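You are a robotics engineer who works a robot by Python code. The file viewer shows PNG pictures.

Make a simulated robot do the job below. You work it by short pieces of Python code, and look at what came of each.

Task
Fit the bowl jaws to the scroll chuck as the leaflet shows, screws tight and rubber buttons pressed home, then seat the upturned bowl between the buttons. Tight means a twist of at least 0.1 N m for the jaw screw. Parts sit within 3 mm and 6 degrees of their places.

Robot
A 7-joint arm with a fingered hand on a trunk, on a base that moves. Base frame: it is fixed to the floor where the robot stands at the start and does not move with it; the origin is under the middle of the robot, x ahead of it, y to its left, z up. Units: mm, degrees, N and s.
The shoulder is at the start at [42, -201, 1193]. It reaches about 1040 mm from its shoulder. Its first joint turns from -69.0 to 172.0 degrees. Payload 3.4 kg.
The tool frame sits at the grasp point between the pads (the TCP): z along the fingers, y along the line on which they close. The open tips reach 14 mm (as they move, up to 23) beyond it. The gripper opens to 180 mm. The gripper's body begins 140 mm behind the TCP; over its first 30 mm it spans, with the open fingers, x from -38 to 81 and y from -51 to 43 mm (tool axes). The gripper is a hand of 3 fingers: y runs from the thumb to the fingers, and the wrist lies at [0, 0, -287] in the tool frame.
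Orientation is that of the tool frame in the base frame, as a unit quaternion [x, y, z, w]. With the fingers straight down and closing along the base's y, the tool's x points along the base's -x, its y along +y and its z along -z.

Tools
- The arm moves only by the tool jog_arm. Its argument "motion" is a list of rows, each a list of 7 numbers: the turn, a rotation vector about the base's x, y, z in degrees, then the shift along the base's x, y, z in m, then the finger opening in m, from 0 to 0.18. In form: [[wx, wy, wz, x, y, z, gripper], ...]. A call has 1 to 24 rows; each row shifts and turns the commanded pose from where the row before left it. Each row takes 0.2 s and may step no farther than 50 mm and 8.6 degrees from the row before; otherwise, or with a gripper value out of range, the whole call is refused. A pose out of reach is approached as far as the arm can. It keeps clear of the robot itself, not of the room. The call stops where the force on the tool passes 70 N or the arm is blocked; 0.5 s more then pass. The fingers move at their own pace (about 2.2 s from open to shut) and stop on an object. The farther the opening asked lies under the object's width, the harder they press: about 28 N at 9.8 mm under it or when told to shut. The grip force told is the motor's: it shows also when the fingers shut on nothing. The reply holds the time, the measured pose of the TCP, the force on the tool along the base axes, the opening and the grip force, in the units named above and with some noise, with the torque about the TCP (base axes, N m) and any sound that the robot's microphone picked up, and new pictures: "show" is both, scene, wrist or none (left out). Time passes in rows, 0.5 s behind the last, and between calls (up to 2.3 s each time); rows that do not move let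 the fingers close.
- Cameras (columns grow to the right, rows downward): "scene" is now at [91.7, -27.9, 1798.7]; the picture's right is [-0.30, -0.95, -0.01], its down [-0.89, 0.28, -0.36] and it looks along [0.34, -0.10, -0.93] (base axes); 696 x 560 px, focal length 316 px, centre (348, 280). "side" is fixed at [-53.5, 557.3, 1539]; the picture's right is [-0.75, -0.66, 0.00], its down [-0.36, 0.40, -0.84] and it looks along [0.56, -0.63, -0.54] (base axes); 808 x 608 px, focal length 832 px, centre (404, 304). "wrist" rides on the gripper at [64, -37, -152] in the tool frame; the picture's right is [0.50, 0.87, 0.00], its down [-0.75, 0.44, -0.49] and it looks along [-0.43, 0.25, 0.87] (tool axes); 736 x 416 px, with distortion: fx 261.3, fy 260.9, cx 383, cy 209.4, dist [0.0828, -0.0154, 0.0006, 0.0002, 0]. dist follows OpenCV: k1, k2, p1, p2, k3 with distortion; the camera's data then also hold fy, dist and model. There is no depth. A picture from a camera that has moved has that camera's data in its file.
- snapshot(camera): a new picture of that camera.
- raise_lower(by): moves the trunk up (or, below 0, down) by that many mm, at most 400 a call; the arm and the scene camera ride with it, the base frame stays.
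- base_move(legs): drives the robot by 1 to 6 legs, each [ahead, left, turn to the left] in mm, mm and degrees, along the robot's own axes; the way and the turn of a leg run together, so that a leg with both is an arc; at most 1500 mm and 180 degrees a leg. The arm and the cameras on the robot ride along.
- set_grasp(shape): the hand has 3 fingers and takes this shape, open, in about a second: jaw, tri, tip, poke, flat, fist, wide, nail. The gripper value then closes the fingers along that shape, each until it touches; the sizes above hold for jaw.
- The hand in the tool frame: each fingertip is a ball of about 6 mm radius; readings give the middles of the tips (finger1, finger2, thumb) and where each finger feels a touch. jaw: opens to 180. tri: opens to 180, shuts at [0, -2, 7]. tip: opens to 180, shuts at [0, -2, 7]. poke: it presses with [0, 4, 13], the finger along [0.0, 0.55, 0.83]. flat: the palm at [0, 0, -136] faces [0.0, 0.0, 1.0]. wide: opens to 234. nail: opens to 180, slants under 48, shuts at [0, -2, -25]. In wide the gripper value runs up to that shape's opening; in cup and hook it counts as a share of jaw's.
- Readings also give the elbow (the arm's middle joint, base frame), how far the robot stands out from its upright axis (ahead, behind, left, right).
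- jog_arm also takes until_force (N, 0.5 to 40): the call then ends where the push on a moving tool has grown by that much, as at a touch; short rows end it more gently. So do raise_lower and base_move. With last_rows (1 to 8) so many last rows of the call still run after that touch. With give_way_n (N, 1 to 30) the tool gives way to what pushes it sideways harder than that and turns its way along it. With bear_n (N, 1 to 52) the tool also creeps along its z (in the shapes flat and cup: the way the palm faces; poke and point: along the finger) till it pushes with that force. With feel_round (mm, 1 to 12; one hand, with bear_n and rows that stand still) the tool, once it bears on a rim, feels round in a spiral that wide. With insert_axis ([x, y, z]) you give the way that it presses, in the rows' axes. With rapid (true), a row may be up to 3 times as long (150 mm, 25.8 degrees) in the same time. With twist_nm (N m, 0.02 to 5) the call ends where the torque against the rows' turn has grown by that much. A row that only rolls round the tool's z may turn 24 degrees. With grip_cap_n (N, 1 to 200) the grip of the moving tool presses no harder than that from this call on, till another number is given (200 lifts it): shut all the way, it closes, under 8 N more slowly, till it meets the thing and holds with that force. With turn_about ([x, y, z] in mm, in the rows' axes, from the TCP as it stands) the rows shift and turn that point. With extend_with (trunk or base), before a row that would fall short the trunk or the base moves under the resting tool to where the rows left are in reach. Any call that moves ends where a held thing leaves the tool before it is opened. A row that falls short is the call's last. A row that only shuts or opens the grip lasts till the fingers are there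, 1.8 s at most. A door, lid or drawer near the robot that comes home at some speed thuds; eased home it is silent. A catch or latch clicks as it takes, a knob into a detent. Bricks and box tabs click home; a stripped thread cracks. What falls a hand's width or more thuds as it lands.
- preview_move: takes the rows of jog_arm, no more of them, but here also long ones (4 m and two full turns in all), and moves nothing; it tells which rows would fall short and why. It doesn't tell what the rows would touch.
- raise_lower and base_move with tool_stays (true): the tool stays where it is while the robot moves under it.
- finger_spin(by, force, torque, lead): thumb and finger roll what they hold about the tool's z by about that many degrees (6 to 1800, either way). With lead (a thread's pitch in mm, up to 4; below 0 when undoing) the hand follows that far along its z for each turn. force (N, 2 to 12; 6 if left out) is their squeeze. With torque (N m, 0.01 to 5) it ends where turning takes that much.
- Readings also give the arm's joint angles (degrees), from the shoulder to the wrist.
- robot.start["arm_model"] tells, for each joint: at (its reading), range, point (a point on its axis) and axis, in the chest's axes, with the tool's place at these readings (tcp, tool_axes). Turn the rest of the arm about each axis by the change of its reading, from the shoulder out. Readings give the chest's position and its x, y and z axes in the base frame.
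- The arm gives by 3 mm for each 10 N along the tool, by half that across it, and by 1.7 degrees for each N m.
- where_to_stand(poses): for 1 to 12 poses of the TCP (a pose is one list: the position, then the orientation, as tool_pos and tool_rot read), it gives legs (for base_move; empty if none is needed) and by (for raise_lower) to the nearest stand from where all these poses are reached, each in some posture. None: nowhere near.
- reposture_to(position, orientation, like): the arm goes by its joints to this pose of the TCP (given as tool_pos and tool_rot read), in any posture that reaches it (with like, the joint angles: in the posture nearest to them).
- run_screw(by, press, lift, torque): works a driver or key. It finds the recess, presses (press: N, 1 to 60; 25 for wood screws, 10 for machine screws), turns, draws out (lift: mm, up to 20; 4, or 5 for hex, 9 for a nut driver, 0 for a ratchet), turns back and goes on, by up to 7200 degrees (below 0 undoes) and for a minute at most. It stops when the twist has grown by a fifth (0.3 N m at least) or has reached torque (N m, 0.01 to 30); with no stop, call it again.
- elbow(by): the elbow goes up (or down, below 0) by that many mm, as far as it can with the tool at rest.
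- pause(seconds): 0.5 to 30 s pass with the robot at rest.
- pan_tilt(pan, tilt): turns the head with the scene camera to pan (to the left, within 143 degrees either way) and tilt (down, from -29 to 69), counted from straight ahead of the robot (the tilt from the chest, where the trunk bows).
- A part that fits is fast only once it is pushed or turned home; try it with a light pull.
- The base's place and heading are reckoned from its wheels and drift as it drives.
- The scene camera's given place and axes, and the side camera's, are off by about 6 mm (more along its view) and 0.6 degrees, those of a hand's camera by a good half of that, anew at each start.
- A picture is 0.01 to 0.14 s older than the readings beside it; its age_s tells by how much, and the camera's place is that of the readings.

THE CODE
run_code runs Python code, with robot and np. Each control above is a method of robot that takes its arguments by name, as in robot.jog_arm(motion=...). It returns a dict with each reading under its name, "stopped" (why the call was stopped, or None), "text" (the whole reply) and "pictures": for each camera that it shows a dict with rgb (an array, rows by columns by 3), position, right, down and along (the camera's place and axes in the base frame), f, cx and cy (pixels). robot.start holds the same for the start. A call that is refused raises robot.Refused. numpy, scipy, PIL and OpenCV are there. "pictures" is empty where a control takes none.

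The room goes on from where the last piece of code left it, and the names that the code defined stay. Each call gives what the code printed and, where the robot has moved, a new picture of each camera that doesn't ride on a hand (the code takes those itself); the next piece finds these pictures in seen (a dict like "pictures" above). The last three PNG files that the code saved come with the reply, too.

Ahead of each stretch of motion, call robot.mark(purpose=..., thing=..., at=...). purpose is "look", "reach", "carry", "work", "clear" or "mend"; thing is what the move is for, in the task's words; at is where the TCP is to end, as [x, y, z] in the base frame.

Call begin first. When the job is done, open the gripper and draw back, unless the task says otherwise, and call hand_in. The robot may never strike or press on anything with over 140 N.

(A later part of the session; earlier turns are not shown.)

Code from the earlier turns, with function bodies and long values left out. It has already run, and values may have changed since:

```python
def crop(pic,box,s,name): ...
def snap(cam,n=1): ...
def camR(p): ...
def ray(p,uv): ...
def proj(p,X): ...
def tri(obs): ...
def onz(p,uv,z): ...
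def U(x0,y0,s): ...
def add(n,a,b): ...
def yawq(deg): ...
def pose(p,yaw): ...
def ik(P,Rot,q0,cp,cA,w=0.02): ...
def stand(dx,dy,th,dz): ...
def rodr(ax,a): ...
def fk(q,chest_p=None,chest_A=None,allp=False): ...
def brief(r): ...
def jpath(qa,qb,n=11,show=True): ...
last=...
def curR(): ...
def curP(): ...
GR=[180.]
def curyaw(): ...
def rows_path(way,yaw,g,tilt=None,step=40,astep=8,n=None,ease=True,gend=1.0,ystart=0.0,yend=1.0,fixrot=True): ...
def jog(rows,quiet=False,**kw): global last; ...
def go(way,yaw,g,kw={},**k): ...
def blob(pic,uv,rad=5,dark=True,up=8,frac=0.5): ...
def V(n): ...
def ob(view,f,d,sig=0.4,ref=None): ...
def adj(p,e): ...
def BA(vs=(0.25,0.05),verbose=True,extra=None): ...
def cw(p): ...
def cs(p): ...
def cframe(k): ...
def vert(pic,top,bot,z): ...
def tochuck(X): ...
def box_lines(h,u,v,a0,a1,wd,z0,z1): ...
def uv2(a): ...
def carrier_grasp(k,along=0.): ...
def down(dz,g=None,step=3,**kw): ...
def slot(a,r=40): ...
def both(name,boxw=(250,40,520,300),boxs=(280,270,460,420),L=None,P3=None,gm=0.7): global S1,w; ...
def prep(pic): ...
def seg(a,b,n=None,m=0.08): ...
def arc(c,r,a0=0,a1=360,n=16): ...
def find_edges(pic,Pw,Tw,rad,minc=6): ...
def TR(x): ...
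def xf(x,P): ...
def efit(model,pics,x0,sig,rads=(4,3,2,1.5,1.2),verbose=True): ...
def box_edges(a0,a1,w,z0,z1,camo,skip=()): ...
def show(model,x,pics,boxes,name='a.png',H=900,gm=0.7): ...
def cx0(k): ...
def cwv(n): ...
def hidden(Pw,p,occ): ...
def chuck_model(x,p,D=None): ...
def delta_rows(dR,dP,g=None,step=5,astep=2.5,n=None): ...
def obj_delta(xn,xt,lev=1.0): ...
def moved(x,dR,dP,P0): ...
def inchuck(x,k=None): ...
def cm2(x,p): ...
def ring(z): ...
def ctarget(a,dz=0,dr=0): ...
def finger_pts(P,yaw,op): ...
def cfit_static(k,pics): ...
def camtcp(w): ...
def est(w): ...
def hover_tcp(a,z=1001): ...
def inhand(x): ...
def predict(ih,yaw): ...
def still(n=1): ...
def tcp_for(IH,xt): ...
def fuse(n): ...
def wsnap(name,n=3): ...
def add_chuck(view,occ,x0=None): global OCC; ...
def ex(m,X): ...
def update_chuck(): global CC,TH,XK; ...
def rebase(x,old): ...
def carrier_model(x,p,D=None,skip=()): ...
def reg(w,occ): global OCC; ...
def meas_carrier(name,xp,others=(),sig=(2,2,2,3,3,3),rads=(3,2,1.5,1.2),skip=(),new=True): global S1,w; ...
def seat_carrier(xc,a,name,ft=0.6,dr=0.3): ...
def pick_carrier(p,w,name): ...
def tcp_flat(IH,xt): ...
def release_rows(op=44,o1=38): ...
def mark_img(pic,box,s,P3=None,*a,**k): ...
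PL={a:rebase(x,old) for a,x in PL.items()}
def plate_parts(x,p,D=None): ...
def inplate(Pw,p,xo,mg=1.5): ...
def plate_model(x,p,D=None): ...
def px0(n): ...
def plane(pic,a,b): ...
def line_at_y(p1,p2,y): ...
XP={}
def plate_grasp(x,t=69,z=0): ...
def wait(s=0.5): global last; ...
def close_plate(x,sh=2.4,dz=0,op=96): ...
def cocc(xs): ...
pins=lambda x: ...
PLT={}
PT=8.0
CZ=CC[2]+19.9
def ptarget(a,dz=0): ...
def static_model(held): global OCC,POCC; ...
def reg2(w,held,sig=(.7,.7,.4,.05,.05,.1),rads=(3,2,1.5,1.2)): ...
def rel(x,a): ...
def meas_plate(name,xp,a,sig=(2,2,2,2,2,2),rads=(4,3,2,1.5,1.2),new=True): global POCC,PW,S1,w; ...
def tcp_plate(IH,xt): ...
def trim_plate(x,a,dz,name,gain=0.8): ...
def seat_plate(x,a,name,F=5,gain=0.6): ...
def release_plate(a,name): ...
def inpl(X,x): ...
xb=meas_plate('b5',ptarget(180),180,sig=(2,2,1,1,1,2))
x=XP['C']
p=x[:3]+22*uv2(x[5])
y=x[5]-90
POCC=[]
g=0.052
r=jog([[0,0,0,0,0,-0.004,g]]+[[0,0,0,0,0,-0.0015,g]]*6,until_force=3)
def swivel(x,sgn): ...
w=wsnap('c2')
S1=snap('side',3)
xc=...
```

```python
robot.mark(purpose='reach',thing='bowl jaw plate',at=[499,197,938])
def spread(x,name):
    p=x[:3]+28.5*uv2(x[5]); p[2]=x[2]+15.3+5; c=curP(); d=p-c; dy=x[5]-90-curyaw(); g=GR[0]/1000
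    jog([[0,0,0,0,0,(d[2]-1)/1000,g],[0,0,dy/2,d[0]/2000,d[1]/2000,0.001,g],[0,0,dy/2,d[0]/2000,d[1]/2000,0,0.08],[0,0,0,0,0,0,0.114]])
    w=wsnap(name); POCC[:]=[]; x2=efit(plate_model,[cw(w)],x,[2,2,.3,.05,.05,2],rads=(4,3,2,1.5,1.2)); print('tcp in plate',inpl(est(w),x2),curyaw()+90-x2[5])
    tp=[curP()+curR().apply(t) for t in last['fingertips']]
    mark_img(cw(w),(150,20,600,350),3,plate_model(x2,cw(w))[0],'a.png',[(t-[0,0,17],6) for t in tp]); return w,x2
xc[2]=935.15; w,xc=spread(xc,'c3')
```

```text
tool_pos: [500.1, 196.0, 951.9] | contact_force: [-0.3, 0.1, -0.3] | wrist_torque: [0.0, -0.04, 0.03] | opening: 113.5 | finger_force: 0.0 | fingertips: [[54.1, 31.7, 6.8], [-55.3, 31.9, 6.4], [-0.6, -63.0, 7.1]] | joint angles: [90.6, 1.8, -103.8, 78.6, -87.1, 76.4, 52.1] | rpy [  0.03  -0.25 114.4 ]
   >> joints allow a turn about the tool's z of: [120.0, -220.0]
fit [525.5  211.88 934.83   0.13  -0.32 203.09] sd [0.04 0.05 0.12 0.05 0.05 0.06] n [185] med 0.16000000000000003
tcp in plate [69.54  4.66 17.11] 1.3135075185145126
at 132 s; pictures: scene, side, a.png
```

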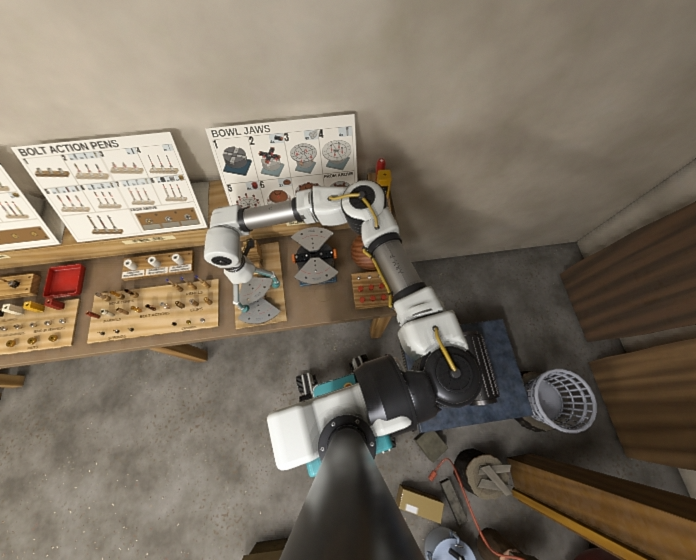

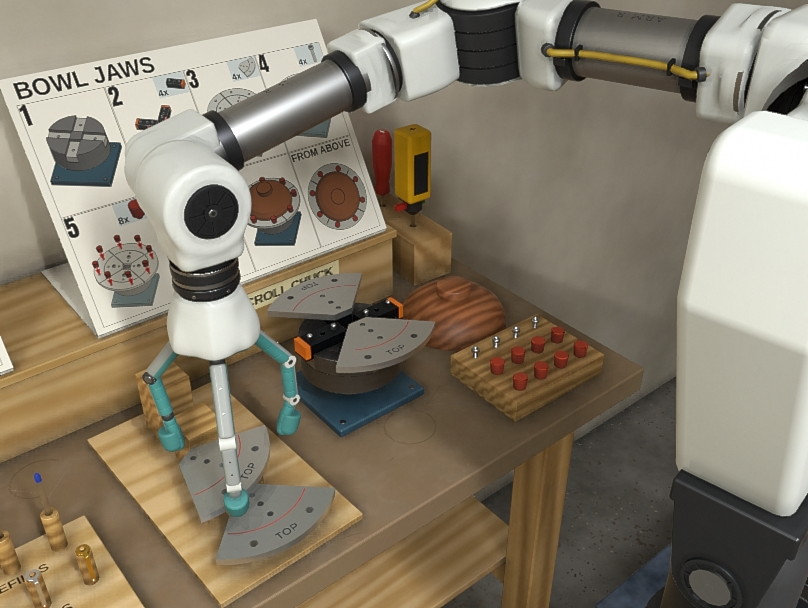

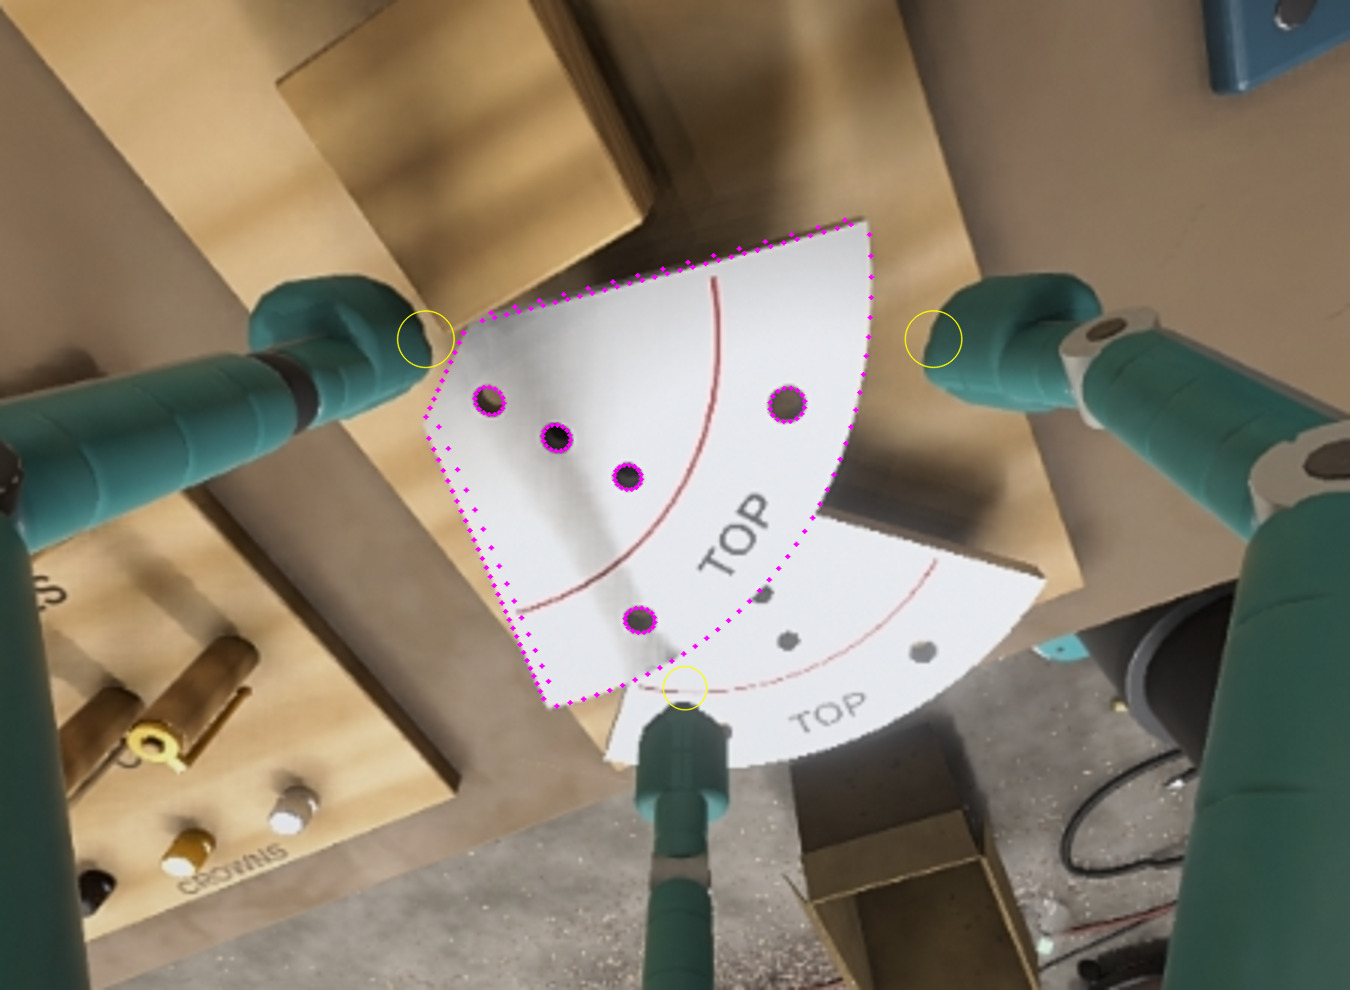

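```python
def grip_plate(x,w,name):
    d=xf(x,np.array([67.6-40,0,0]))-est(w); d[2]=x[2]+3.3-est(w)[2]; n=np.linalg.norm(d[:2]); d[:2]*=max(0.5,(n-1)/n); g=0.114; dy=x[5]-90-curyaw()
    r=jog([[0,0,dy/2,d[0]/2000,d[1]/2000,-0.0005,g]]*2+[[0,0,0,0,0,(d[2]+1)/4000,g]]*4,until_force=3)
    if r['stopped']: return None,None
    w=wsnap(name+'a'); x=efit(plate_model,[cw(w)],x,[2,2,.3,.05,.05,2],rads=(4,3,2,1.5,1.2)); e=inpl(est(w),x); print('tcp in plate',e)
    jog([[0,0,0,0,0,0,0.105],[0,0,0,0,0,0,0.092],[0,0,0,0,0,0,0.092],[0,0,0,0,0,0,0.092]])
    w=wsnap(name); S1=snap('side',3); x=efit(plate_model,[cw(w),cs(S1)],x,[2,2,1,1,1,2],rads=(5,3,2,1.5,1.2)); IH=inhand(x); print(IH[0])
    show(plate_model,x,[cw(w),cs(S1)],[25,20],H=750); return x,IH
xc,IH=grip_plate(xc,w,'c4')
```

```text
tool_pos: [499.5, 199.7, 937.3] | contact_force: [0.0, 0.9, -0.6] | wrist_torque: [0.01, 0.01, 0.01] | opening: 113.6 | finger_force: 0.1 | fingertips: [[55.3, 30.3, 7.0], [-55.3, 31.9, 6.4], [-0.6, -63.0, 7.1]] | joint angles: [89.4, 1.1, -104.5, 77.4, -87.8, 75.5, 53.0] | rpy [ -0.    -0.41 113.26]
   >> joints allow a turn about the tool's z of: [120.0, -220.0]
fit [524.99 211.81 934.06   0.1   -0.33 203.2 ] sd [0.04 0.05 0.11 0.06 0.05 0.05] n [181] med 0.168
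tcp in plate [67.91  1.06  3.23]
tool_pos: [499.8, 199.3, 937.3] | contact_force: [0.6, 0.7, -0.6] | wrist_torque: [0.01, 0.09, 0.02] | opening: 96.5 | finger_force: 17.5 | fingertips: [[45.0, 25.1, 7.5], [-46.4, 25.1, 7.3], [0.1, -57.5, 6.6]] | joint angles: [89.4, 1.1, -104.5, 77.4, -87.8, 75.5, 52.9] | rpy [  0.03  -0.25 113.26]
   >> mean force: [-0.49, -0.09, 0.14] / touch: [[43.7, 21.9, 6.7], [-44.2, 22.3, 7.1], [0.3, -54.8, 7.3]] / joints allow a turn about the tool's z of: [120.0, -220.0]
fit [525.95 214.   934.82   0.37  -0.33 198.41] sd [0.03 0.05 0.08 0.09 0.14 0.05] n [179, 166] med 0.24
[ -3.17 -29.84   2.48]
at 135 s; pictures: scene, side, a.png
```

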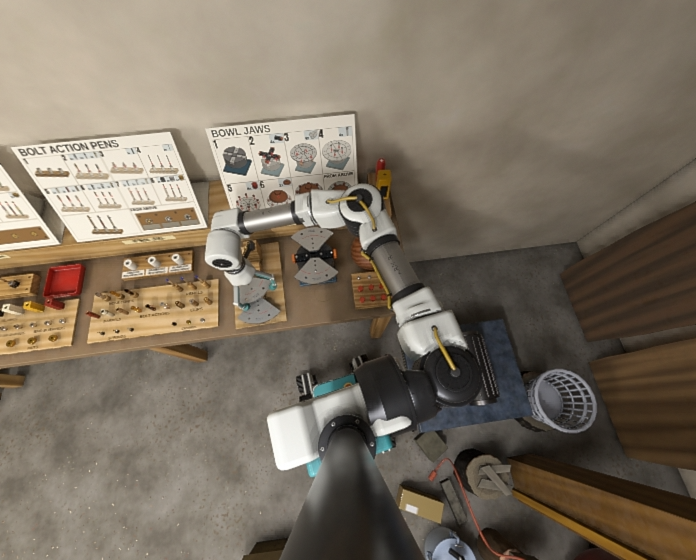

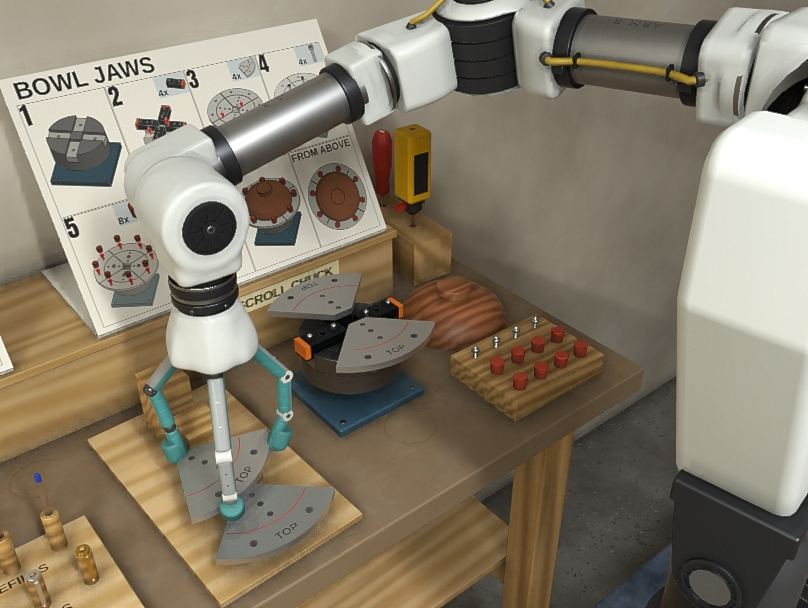

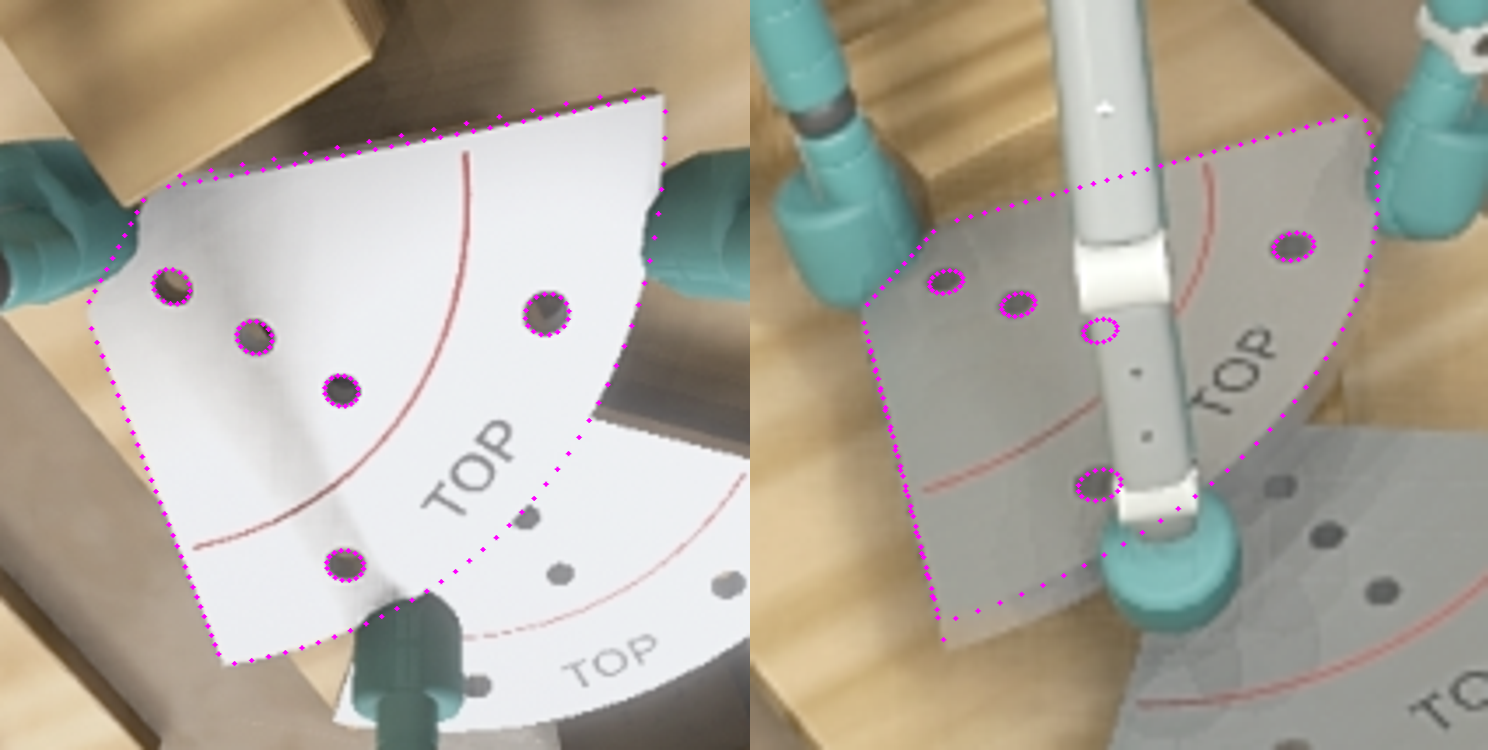

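```python
tp_,ty=tcp_plate(IH,ptarget(270,12)); ty%=360; print(tp_,ty)
robot.mark(purpose='carry',thing='bowl jaw plate',at=[float(tp_[0]),float(tp_[1]),996])
c=curP()
jog(rows_path([c+[-2,0,16],c+[-6,-4,50],[492,150,1022],[505,-10,1024],[tp_[0]-3,tp_[1]+8,1022],tp_],ty,92,step=26,ystart=0.15,yend=0.9)+still(2))
xc=meas_plate('c5',predict(IH,260),270,rads=(6,4,3,2,1.5,1.2))
```

```text
[ 534.4   -89.73 1007.68] 174.21660809917398
tool_pos: [534.2, -90.1, 1007.7] | contact_force: [0.3, 0.0, -1.0] | wrist_torque: [-0.03, -0.02, -0.02] | opening: 96.4 | finger_force: 12.7 | fingertips: [[45.2, 23.8, 6.7], [-45.8, 25.5, 7.2], [-0.2, -58.9, 6.5]] | joint angles: [95.4, 41.8, -101.6, 99.9, -88.1, 81.1, -26.3] | rpy [ -0.01   0.23 174.04]
   >> mean force: [0.34, 0.06, -1.67] / touch: [[42.9, 20.6, 6.8], [-43.5, 20.3, 7.0], [0.4, -55.9, 7.7]] / joints allow a turn about the tool's z of: [200.0, -140.0]
view shift [-0.54  0.87  0.06 -0.   -0.03  0.17] 
plate (r,t,z,roll,pitch,yaw) [-0.32 -0.48 11.55  0.41  0.67 -0.26] wrist [-0.34 -0.51 -0.29] side [-0.21 -0.5  -0.17]
at 139 s; pictures: scene, side, a.png
```

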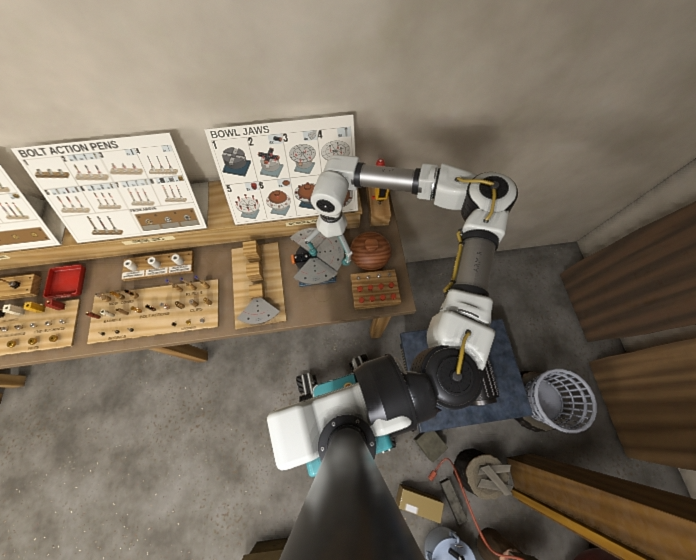

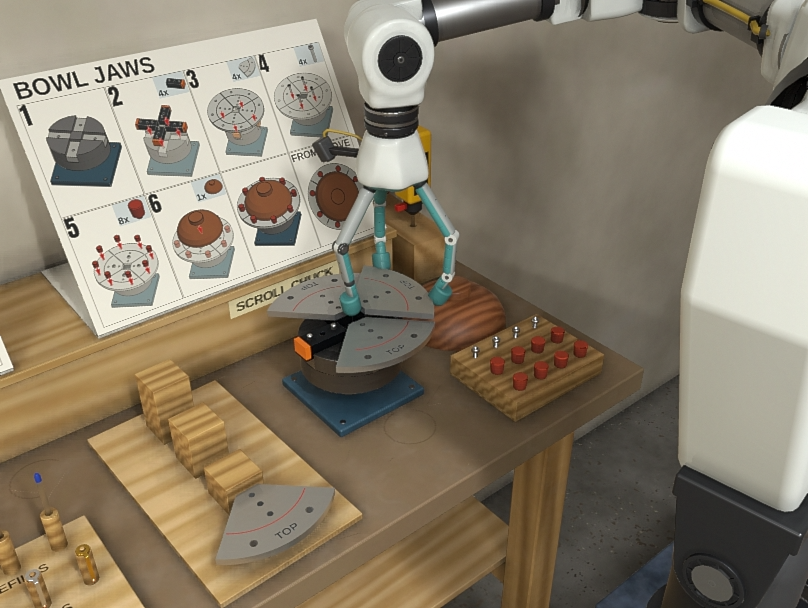

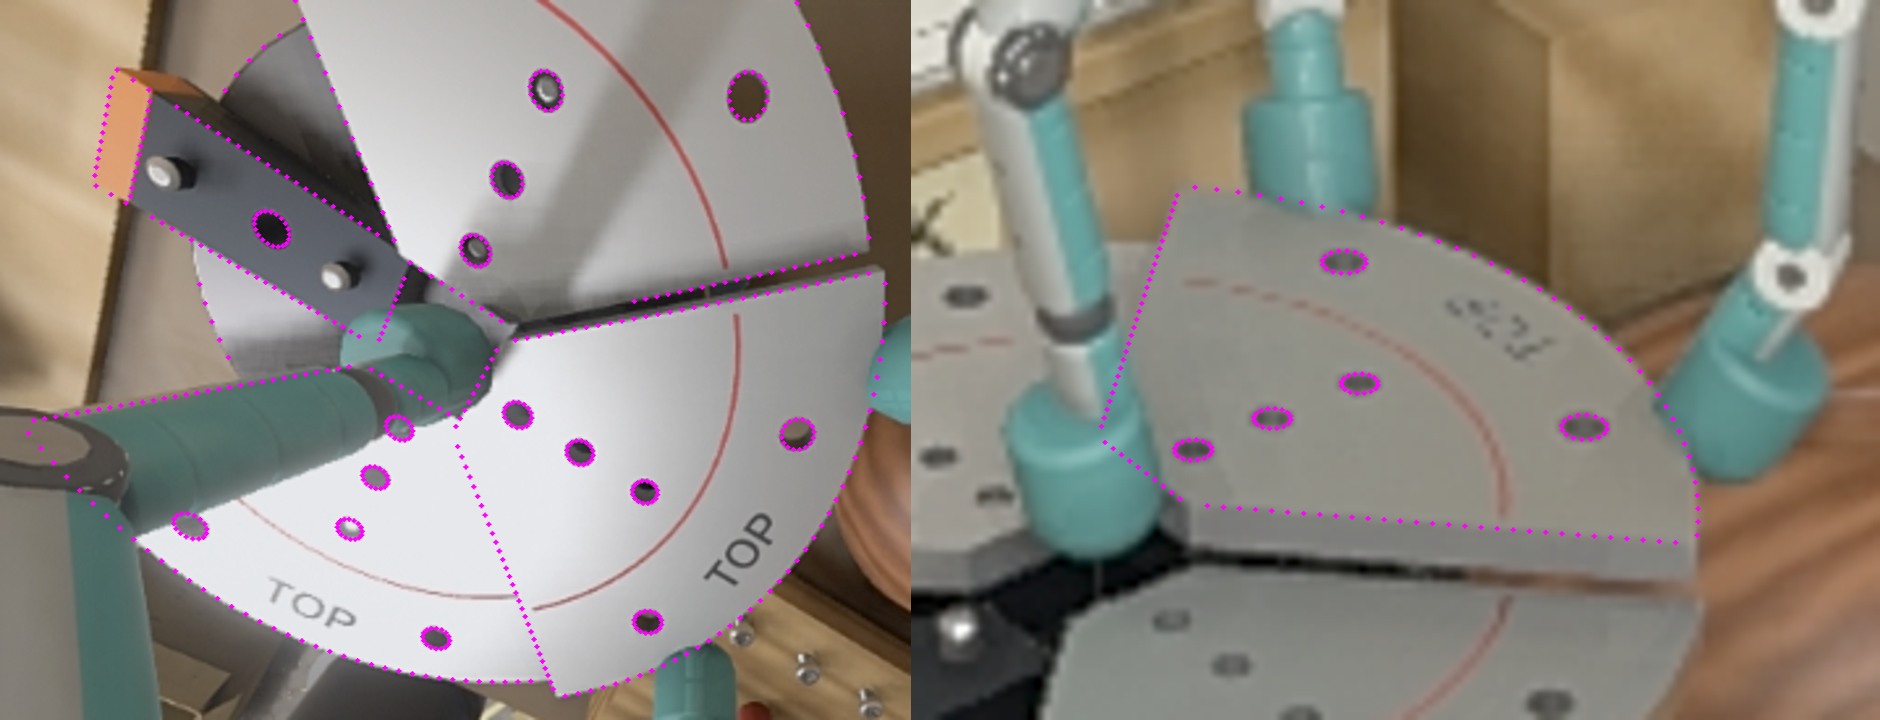

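```python
OFF={270:(0.2,0,0.35),90:(0.3,-0.1,-0.3)}
def ptarget(a,dz=0):
    x=PL[a].copy(); x[2]=CZ+PT+dz; x[3]=x[4]=0; o=OFF.get(a,(0,0,0)); x[:3]+=o[0]*uv2(x[5])+o[1]*uv2(x[5]+90); x[5]+=o[2]; return x
xc=trim_plate(xc,270,9.0,'c6',gain=0.6)
e=rel(xc,270)
if np.hypot(e[0],e[1])<0.9 and abs(e[5])<0.6: xc=seat_plate(xc,270,'c7',gain=0.6)
```

```text
tool_pos: [535.3, -90.8, 1006.2] | contact_force: [0.2, -0.3, -1.4] | wrist_torque: [-0.05, 0.02, -0.02] | opening: 96.4 | finger_force: 12.9 | fingertips: [[45.2, 23.8, 6.7], [-45.8, 25.5, 7.2], [-0.2, -58.9, 6.5]] | joint angles: [95.3, 41.4, -101.8, 99.5, -88.2, 81.4, -26.8] | rpy [  0.46   0.02 174.38]
   >> touch: [[43.6, 21.9, 7.4], [-43.2, 20.5, 6.9], [-0.9, -55.2, 6.7]] / joints allow a turn about the tool's z of: [200.0, -140.0]
view shift [-0.97  0.56 -0.37 -0.01 -0.13  0.04] 
plate (r,t,z,roll,pitch,yaw) [-0.22 -0.02  9.68  0.22  0.24 -0.15] wrist [-0.22 -0.12 -0.15] side [-0.01  0.02 -0.19]
tool_pos: [534.7, -89.8, 996.5] | contact_force: [0.1, -1.1, 3.1] | wrist_torque: [0.01, 0.04, 0.05] | opening: 96.3 | finger_force: 12.8 | fingertips: [[45.2, 23.8, 6.7], [-45.8, 25.5, 7.2], [-0.2, -58.9, 6.5]] | joint angles: [94.4, 41.4, -102.1, 99.3, -88.9, 80.6, -26.8] | rpy [  0.34   0.02 174.38]
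   >> touch: [[43.6, 20.8, 6.8], [-44.2, 21.3, 6.6], [-0.3, -56.1, 6.5]] / joints allow a turn about the tool's z of: [200.0, -140.0]
view shift [-0.89  0.   -0.31 -0.01 -0.09  0.06] 
plate (r,t,z,roll,pitch,yaw) [-0.05 -0.41  0.42 -0.04  0.25 -0.13] wrist [-0.07 -0.47 -0.12] side [ 0.08 -0.35 -0.15]
at 142 s; pictures: scene, side, a.png
```

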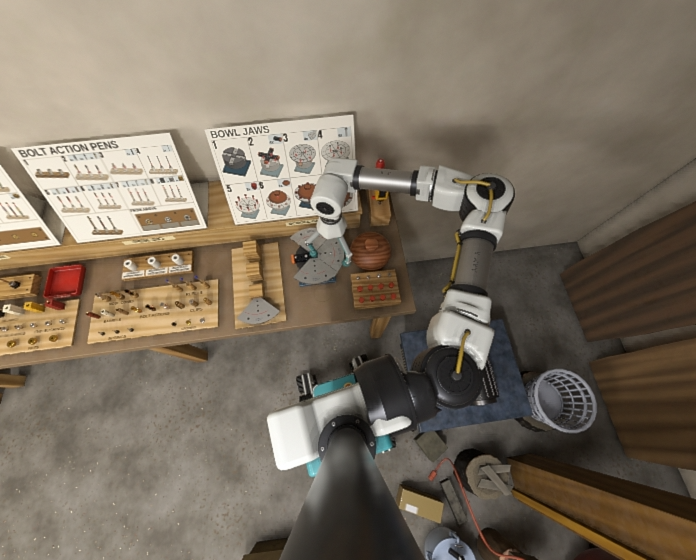

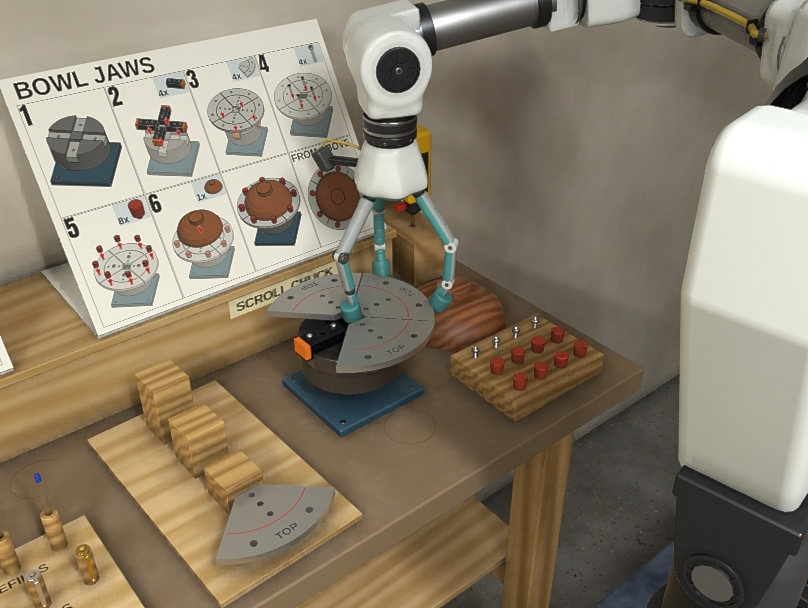

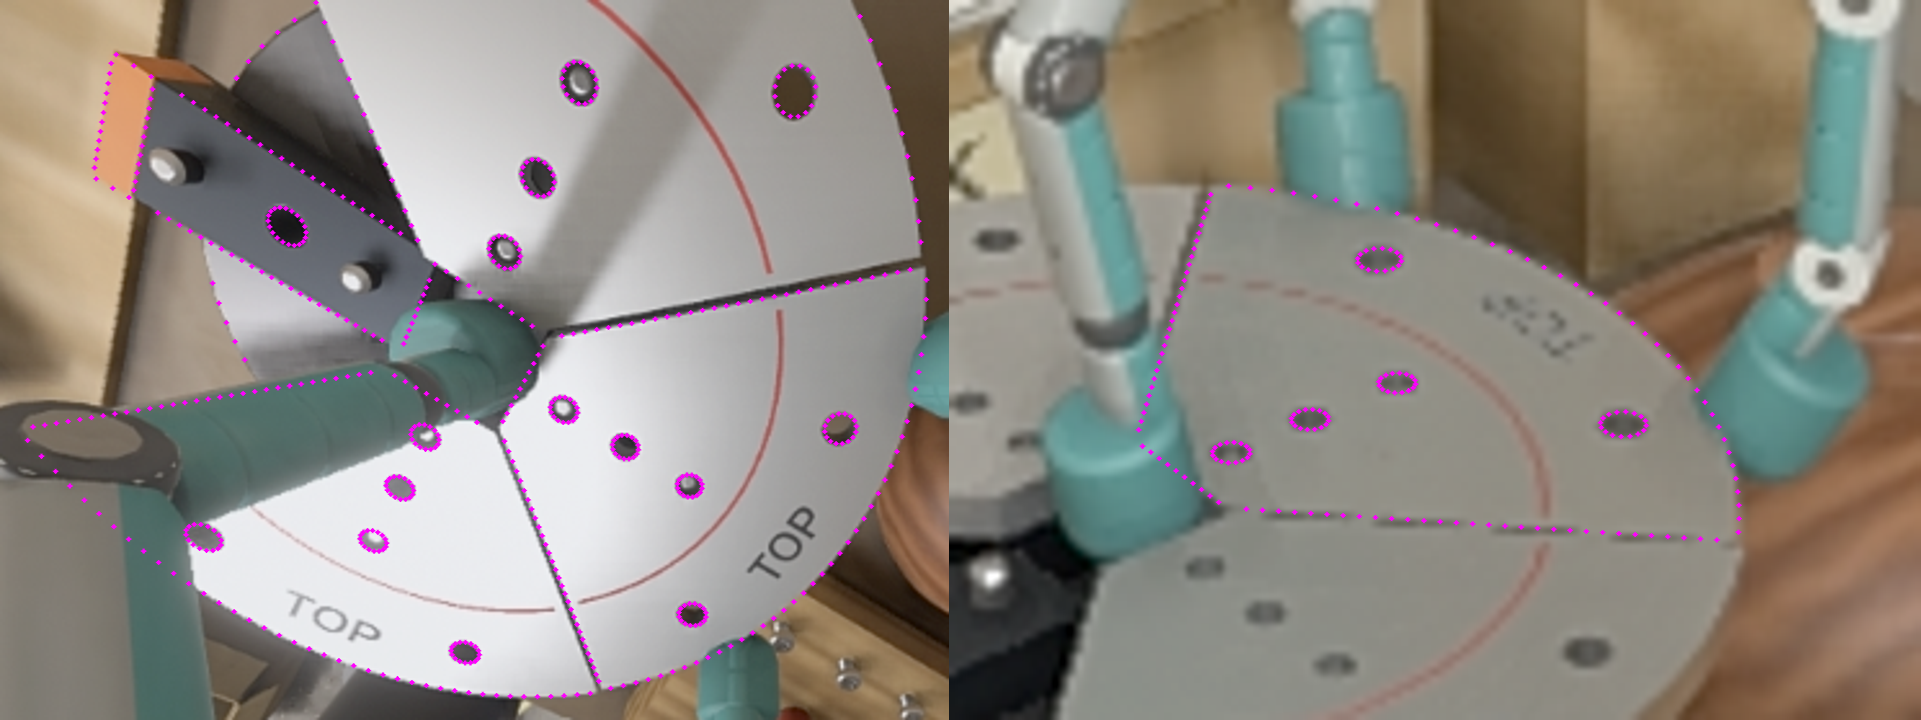

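```python
xc=release_plate(270,'c8'); PLT[270]=xc; print(inchuck(xc))
x=XP['D']; p=x[:3]+22*uv2(x[5]); p[2]+=15.3+7; y=x[5]-90
robot.mark(purpose='reach',thing='bowl jaw plate',at=[float(p[0]),float(p[1]),930])
jog(rows_path([[520,-50,1032],[470,110,1022],[p[0]+4,p[1]-10,975],p],y,52,step=30,astep=8.4,gend=0.6,yend=0.9)+[[0,0,0,0,0,0,0.052]])
w=wsnap('d0'); POCC=[]; xd=efit(plate_model,[cw(w)],XP['D'],[1,1,.3,.05,.05,1],rads=(3,2,1.5,1.2)); e=inpl(est(w),xd); print(est(w),p,'tcp in plate',e)
if abs(e[0]-62)<3 and abs(e[1])<3:
    robot.mark(purpose='work',thing='bowl jaw plate',at=[float(p[0])-2,float(p[1]),929])
    g=0.052; u=uv2(xd[5])*1.5/1000; dz=-(e[2]-16)/2000
    jog([[0,0,0,0,0,dz,g]]*2+[[0,0,0,0,0,0,g]]*2+[[0,0,-2,u[0],u[1],0,g],[0,0,-5,u[0],u[1],0,g]]+[[0,0,-7.5,0,0,0,g]]*4+[[0,0,-5,0,0,0,g]],bear_n=7)
    w=wsnap('d1'); S1=snap('side',3); print(curyaw())
    xd=efit(plate_model,[cw(w),cs(S1)],np.r_[curP()[:2]-23.3*uv2(curyaw()+95)[:2],915.1,0,0,curyaw()+95],[3,3,.5,.5,.5,4],rads=(8,6,4,3,2,1.5,1.2)); show(plate_model,xd,[cw(w),cs(S1)],[40,30],'b.png',H=750)
```

```text
tool_pos: [533.8, -87.6, 1023.7] | contact_force: [-0.4, 0.7, 0.6] | wrist_torque: [-0.01, 0.01, -0.01] | opening: 119.2 | finger_force: 0.1 | fingertips: [[56.4, 32.1, 6.8], [-57.6, 31.7, 7.1], [0.6, -64.9, 6.9]] | joint angles: [96.4, 41.6, -100.6, 99.8, -87.1, 83.1, -26.9] | rpy [  0.34   0.02 174.5 ]
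   >> joints allow a turn about the tool's z of: [200.0, -140.0]
view shift [-0.52 -0.68 -0.23  0.02 -0.13  0.08] 
plate (r,t,z,roll,pitch,yaw) [-0.63 -0.23  0.33 -0.05  0.23  0.1 ] wrist [-0.63 -0.31  0.09] side [-0.55 -0.13  0.14]
[39.52 -0.37 28.23 -0.05  0.23 -0.36]
tool_pos: [433.4, 204.3, 939.4] | contact_force: [-0.3, 0.3, -0.6] | wrist_torque: [-0.01, 0.04, 0.01] | opening: 51.7 | finger_force: 0.1 | fingertips: [[27.7, 16.0, 7.4], [-28.3, 15.7, 6.3], [0.2, -31.7, 7.0]] | joint angles: [90.4, 0.8, -104.3, 88.2, -89.7, 75.7, 95.0] | rpy [ 0.01 -0.16 82.3 ]
   >> joints allow a turn about the tool's z of: [100.0, -260.0]
fit [453.05 202.59 914.58  -0.01  -0.04 172.13] sd [0.04 0.07 0.15 0.05 0.05 0.07] n [119] med 0.10400000000000001
[433.47 204.23 939.39] [431.93 205.87 937.44] tcp in plate [59.63  1.06 24.8 ]
tool_pos: [429.6, 205.2, 928.2] | contact_force: [-1.8, 1.3, 7.9] | wrist_torque: [0.08, -0.08, 0.03] | opening: 50.8 | finger_force: 0.1 | fingertips: [[26.4, 17.1, 7.1], [-28.5, 16.1, 8.3], [0.2, -31.7, 7.0]] | joint angles: [89.0, 0.8, -104.4, 88.3, -91.1, 75.1, 137.4] | rpy [ 0.43 -0.16 40.49]
   >> touch: [-, [-28.3, 16.0, 14.5], [0.9, -33.8, 13.7]] / joints allow a turn about the tool's z of: [30.0, -300.0]
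40.4944074527566
fit [447.13 195.14 914.74   0.19  -0.39 138.32] sd [0.05 0.04 0.09 0.11 0.14 0.06] n [126, 122] med 0.23199999999999998
at 150 s; pictures: scene, side, a.png, b.png
```

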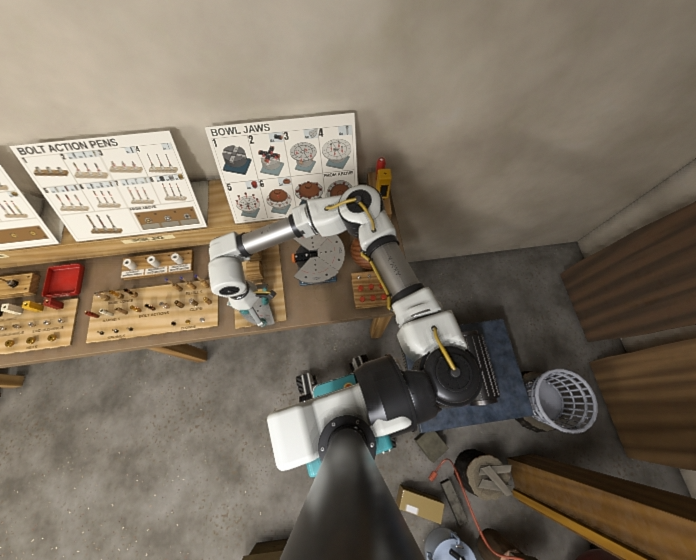

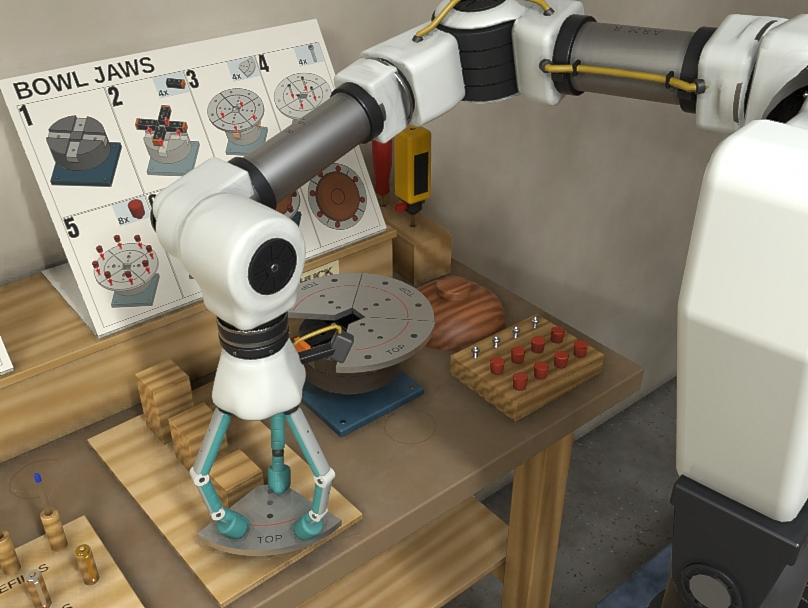

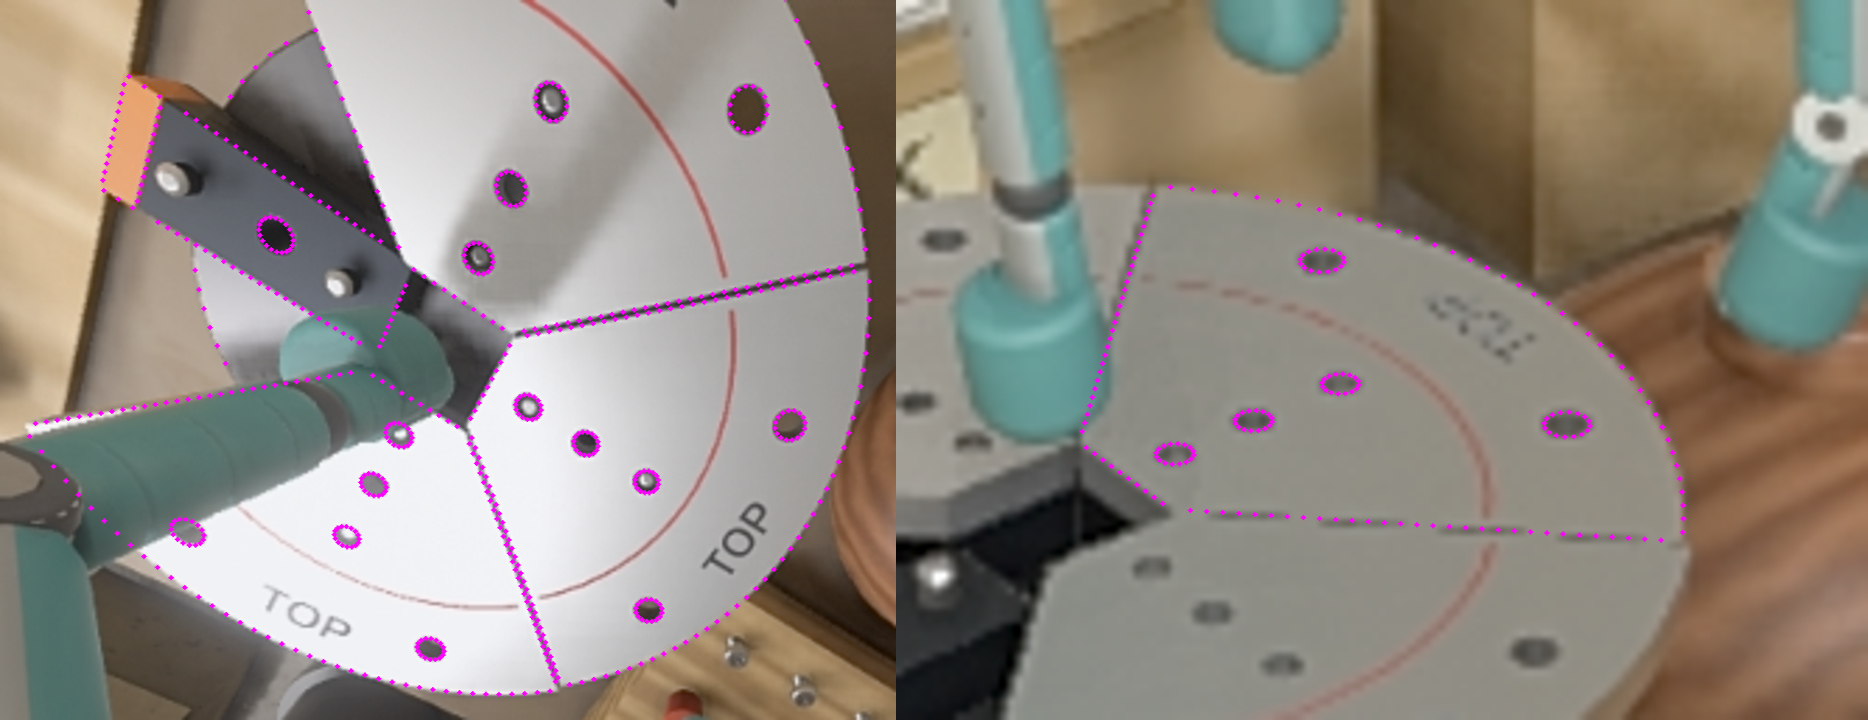

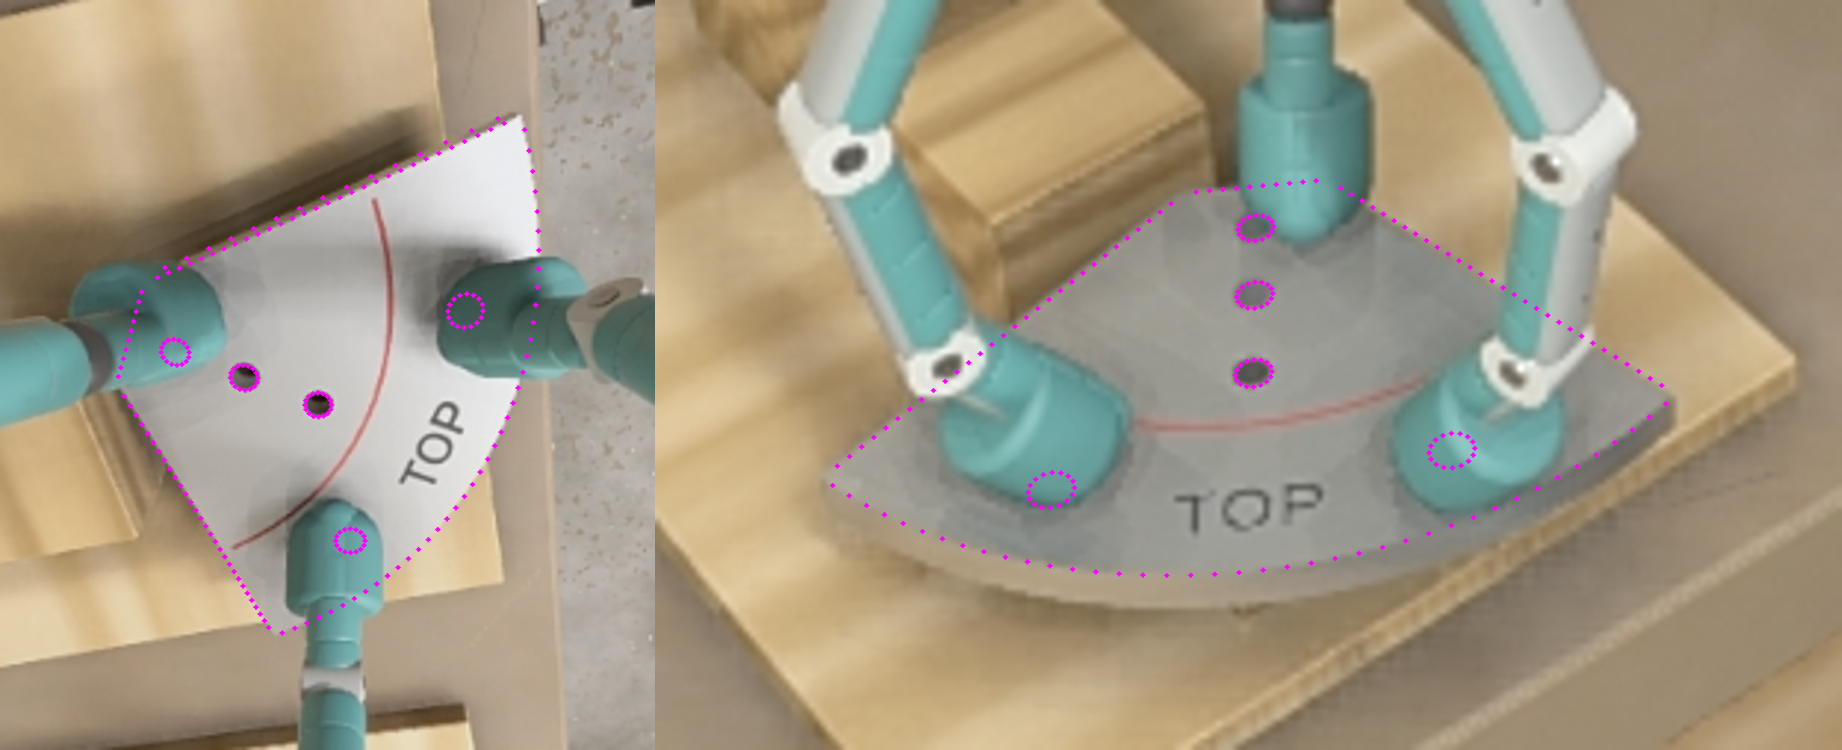

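```python
jog([[0,0,-5,0,0,0,g],[0,0,-5,0,0,0,g]],bear_n=7)
w=wsnap('d2'); S1=snap('side',3)
xd=efit(plate_model,[cw(w),cs(S1)],np.r_[xd[0]-2,xd[1]-3,915.1,0,0,xd[5]-8],[3,3,.5,.5,.5,4],rads=(8,6,4,3,2,1.5,1.2)); xd[2]=915.1
robot.mark(purpose='reach',thing='bowl jaw plate',at=[429,212,918])
def spread(x,name):
    p=x[:3]+28*uv2(x[5]); p[2]=x[2]+15.3+5; c=curP(); d=p-c; dy=x[5]-90-curyaw(); g=GR[0]/1000
    jog([[0,0,0,0,0,0.005,g],[0,0,0,0,0,(d[2]-2.5)/1000,g],[0,0,dy/2,d[0]/2000,d[1]/2000,0,g],[0,0,dy/2,d[0]/2000,d[1]/2000,0,0.08],[0,0,0,0,0,0,0.114]])
    w=wsnap(name); POCC[:]=[]; x2=efit(plate_model,[cw(w)],x,[2,2,.3,.05,.05,2],rads=(4,3,2,1.5,1.2)); print('tcp in plate',inpl(est(w),x2),curyaw()+90-x2[5])
    tp=[curP()+curR().apply(t) for t in last['fingertips']]
    mark_img(cw(w),(150,20,600,350),3,plate_model(x2,cw(w))[0],'a.png',[(t-[0,0,17],6) for t in tp]); return w,x2
w,xd=spread(xd,'d3')
```

```text
tool_pos: [430.7, 204.2, 928.4] | contact_force: [1.0, 0.0, 6.3] | wrist_torque: [-0.07, -0.08, 0.02] | opening: 52.5 | finger_force: 0.0 | fingertips: [[28.2, 16.3, 7.9], [-29.2, 14.6, 6.9], [0.1, -33.1, 7.0]] | joint angles: [89.0, 0.8, -104.4, 88.3, -91.2, 75.3, 147.3] | rpy [ 0.19 -0.17 30.6 ]
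   >> touch: [[27.5, 15.4, 14.5], [-27.7, 16.7, 13.8], [0.8, -35.0, 14.3]] / joints allow a turn about the tool's z of: [20.0, -310.0]
fit [446.43 194.78 915.33   0.08  -0.28 136.92] sd [0.05 0.04 0.1  0.13 0.13 0.06] n [130, 133] med 0.27999999999999997
tool_pos: [424.7, 213.9, 935.9] | contact_force: [-0.1, 0.2, 0.0] | wrist_torque: [0.01, -0.02, -0.05] | opening: 114.0 | finger_force: 0.0 | fingertips: [[55.3, 32.3, 6.7], [-55.2, 31.4, 7.1], [-0.1, -63.8, 8.2]] | joint angles: [89.3, -0.4, -103.7, 87.8, -90.6, 76.1, 131.9] | rpy [ 0.26  0.01 46.52]
   >> joints allow a turn about the tool's z of: [40.0, -300.0]
fit [446.22 195.39 914.83   0.09  -0.28 136.99] sd [0.04 0.05 0.11 0.05 0.05 0.06] n [198] med 0.136
tcp in plate [68.36  0.95 20.84] -0.4742949571162285
at 153 s; pictures: scene, side, a.png
```

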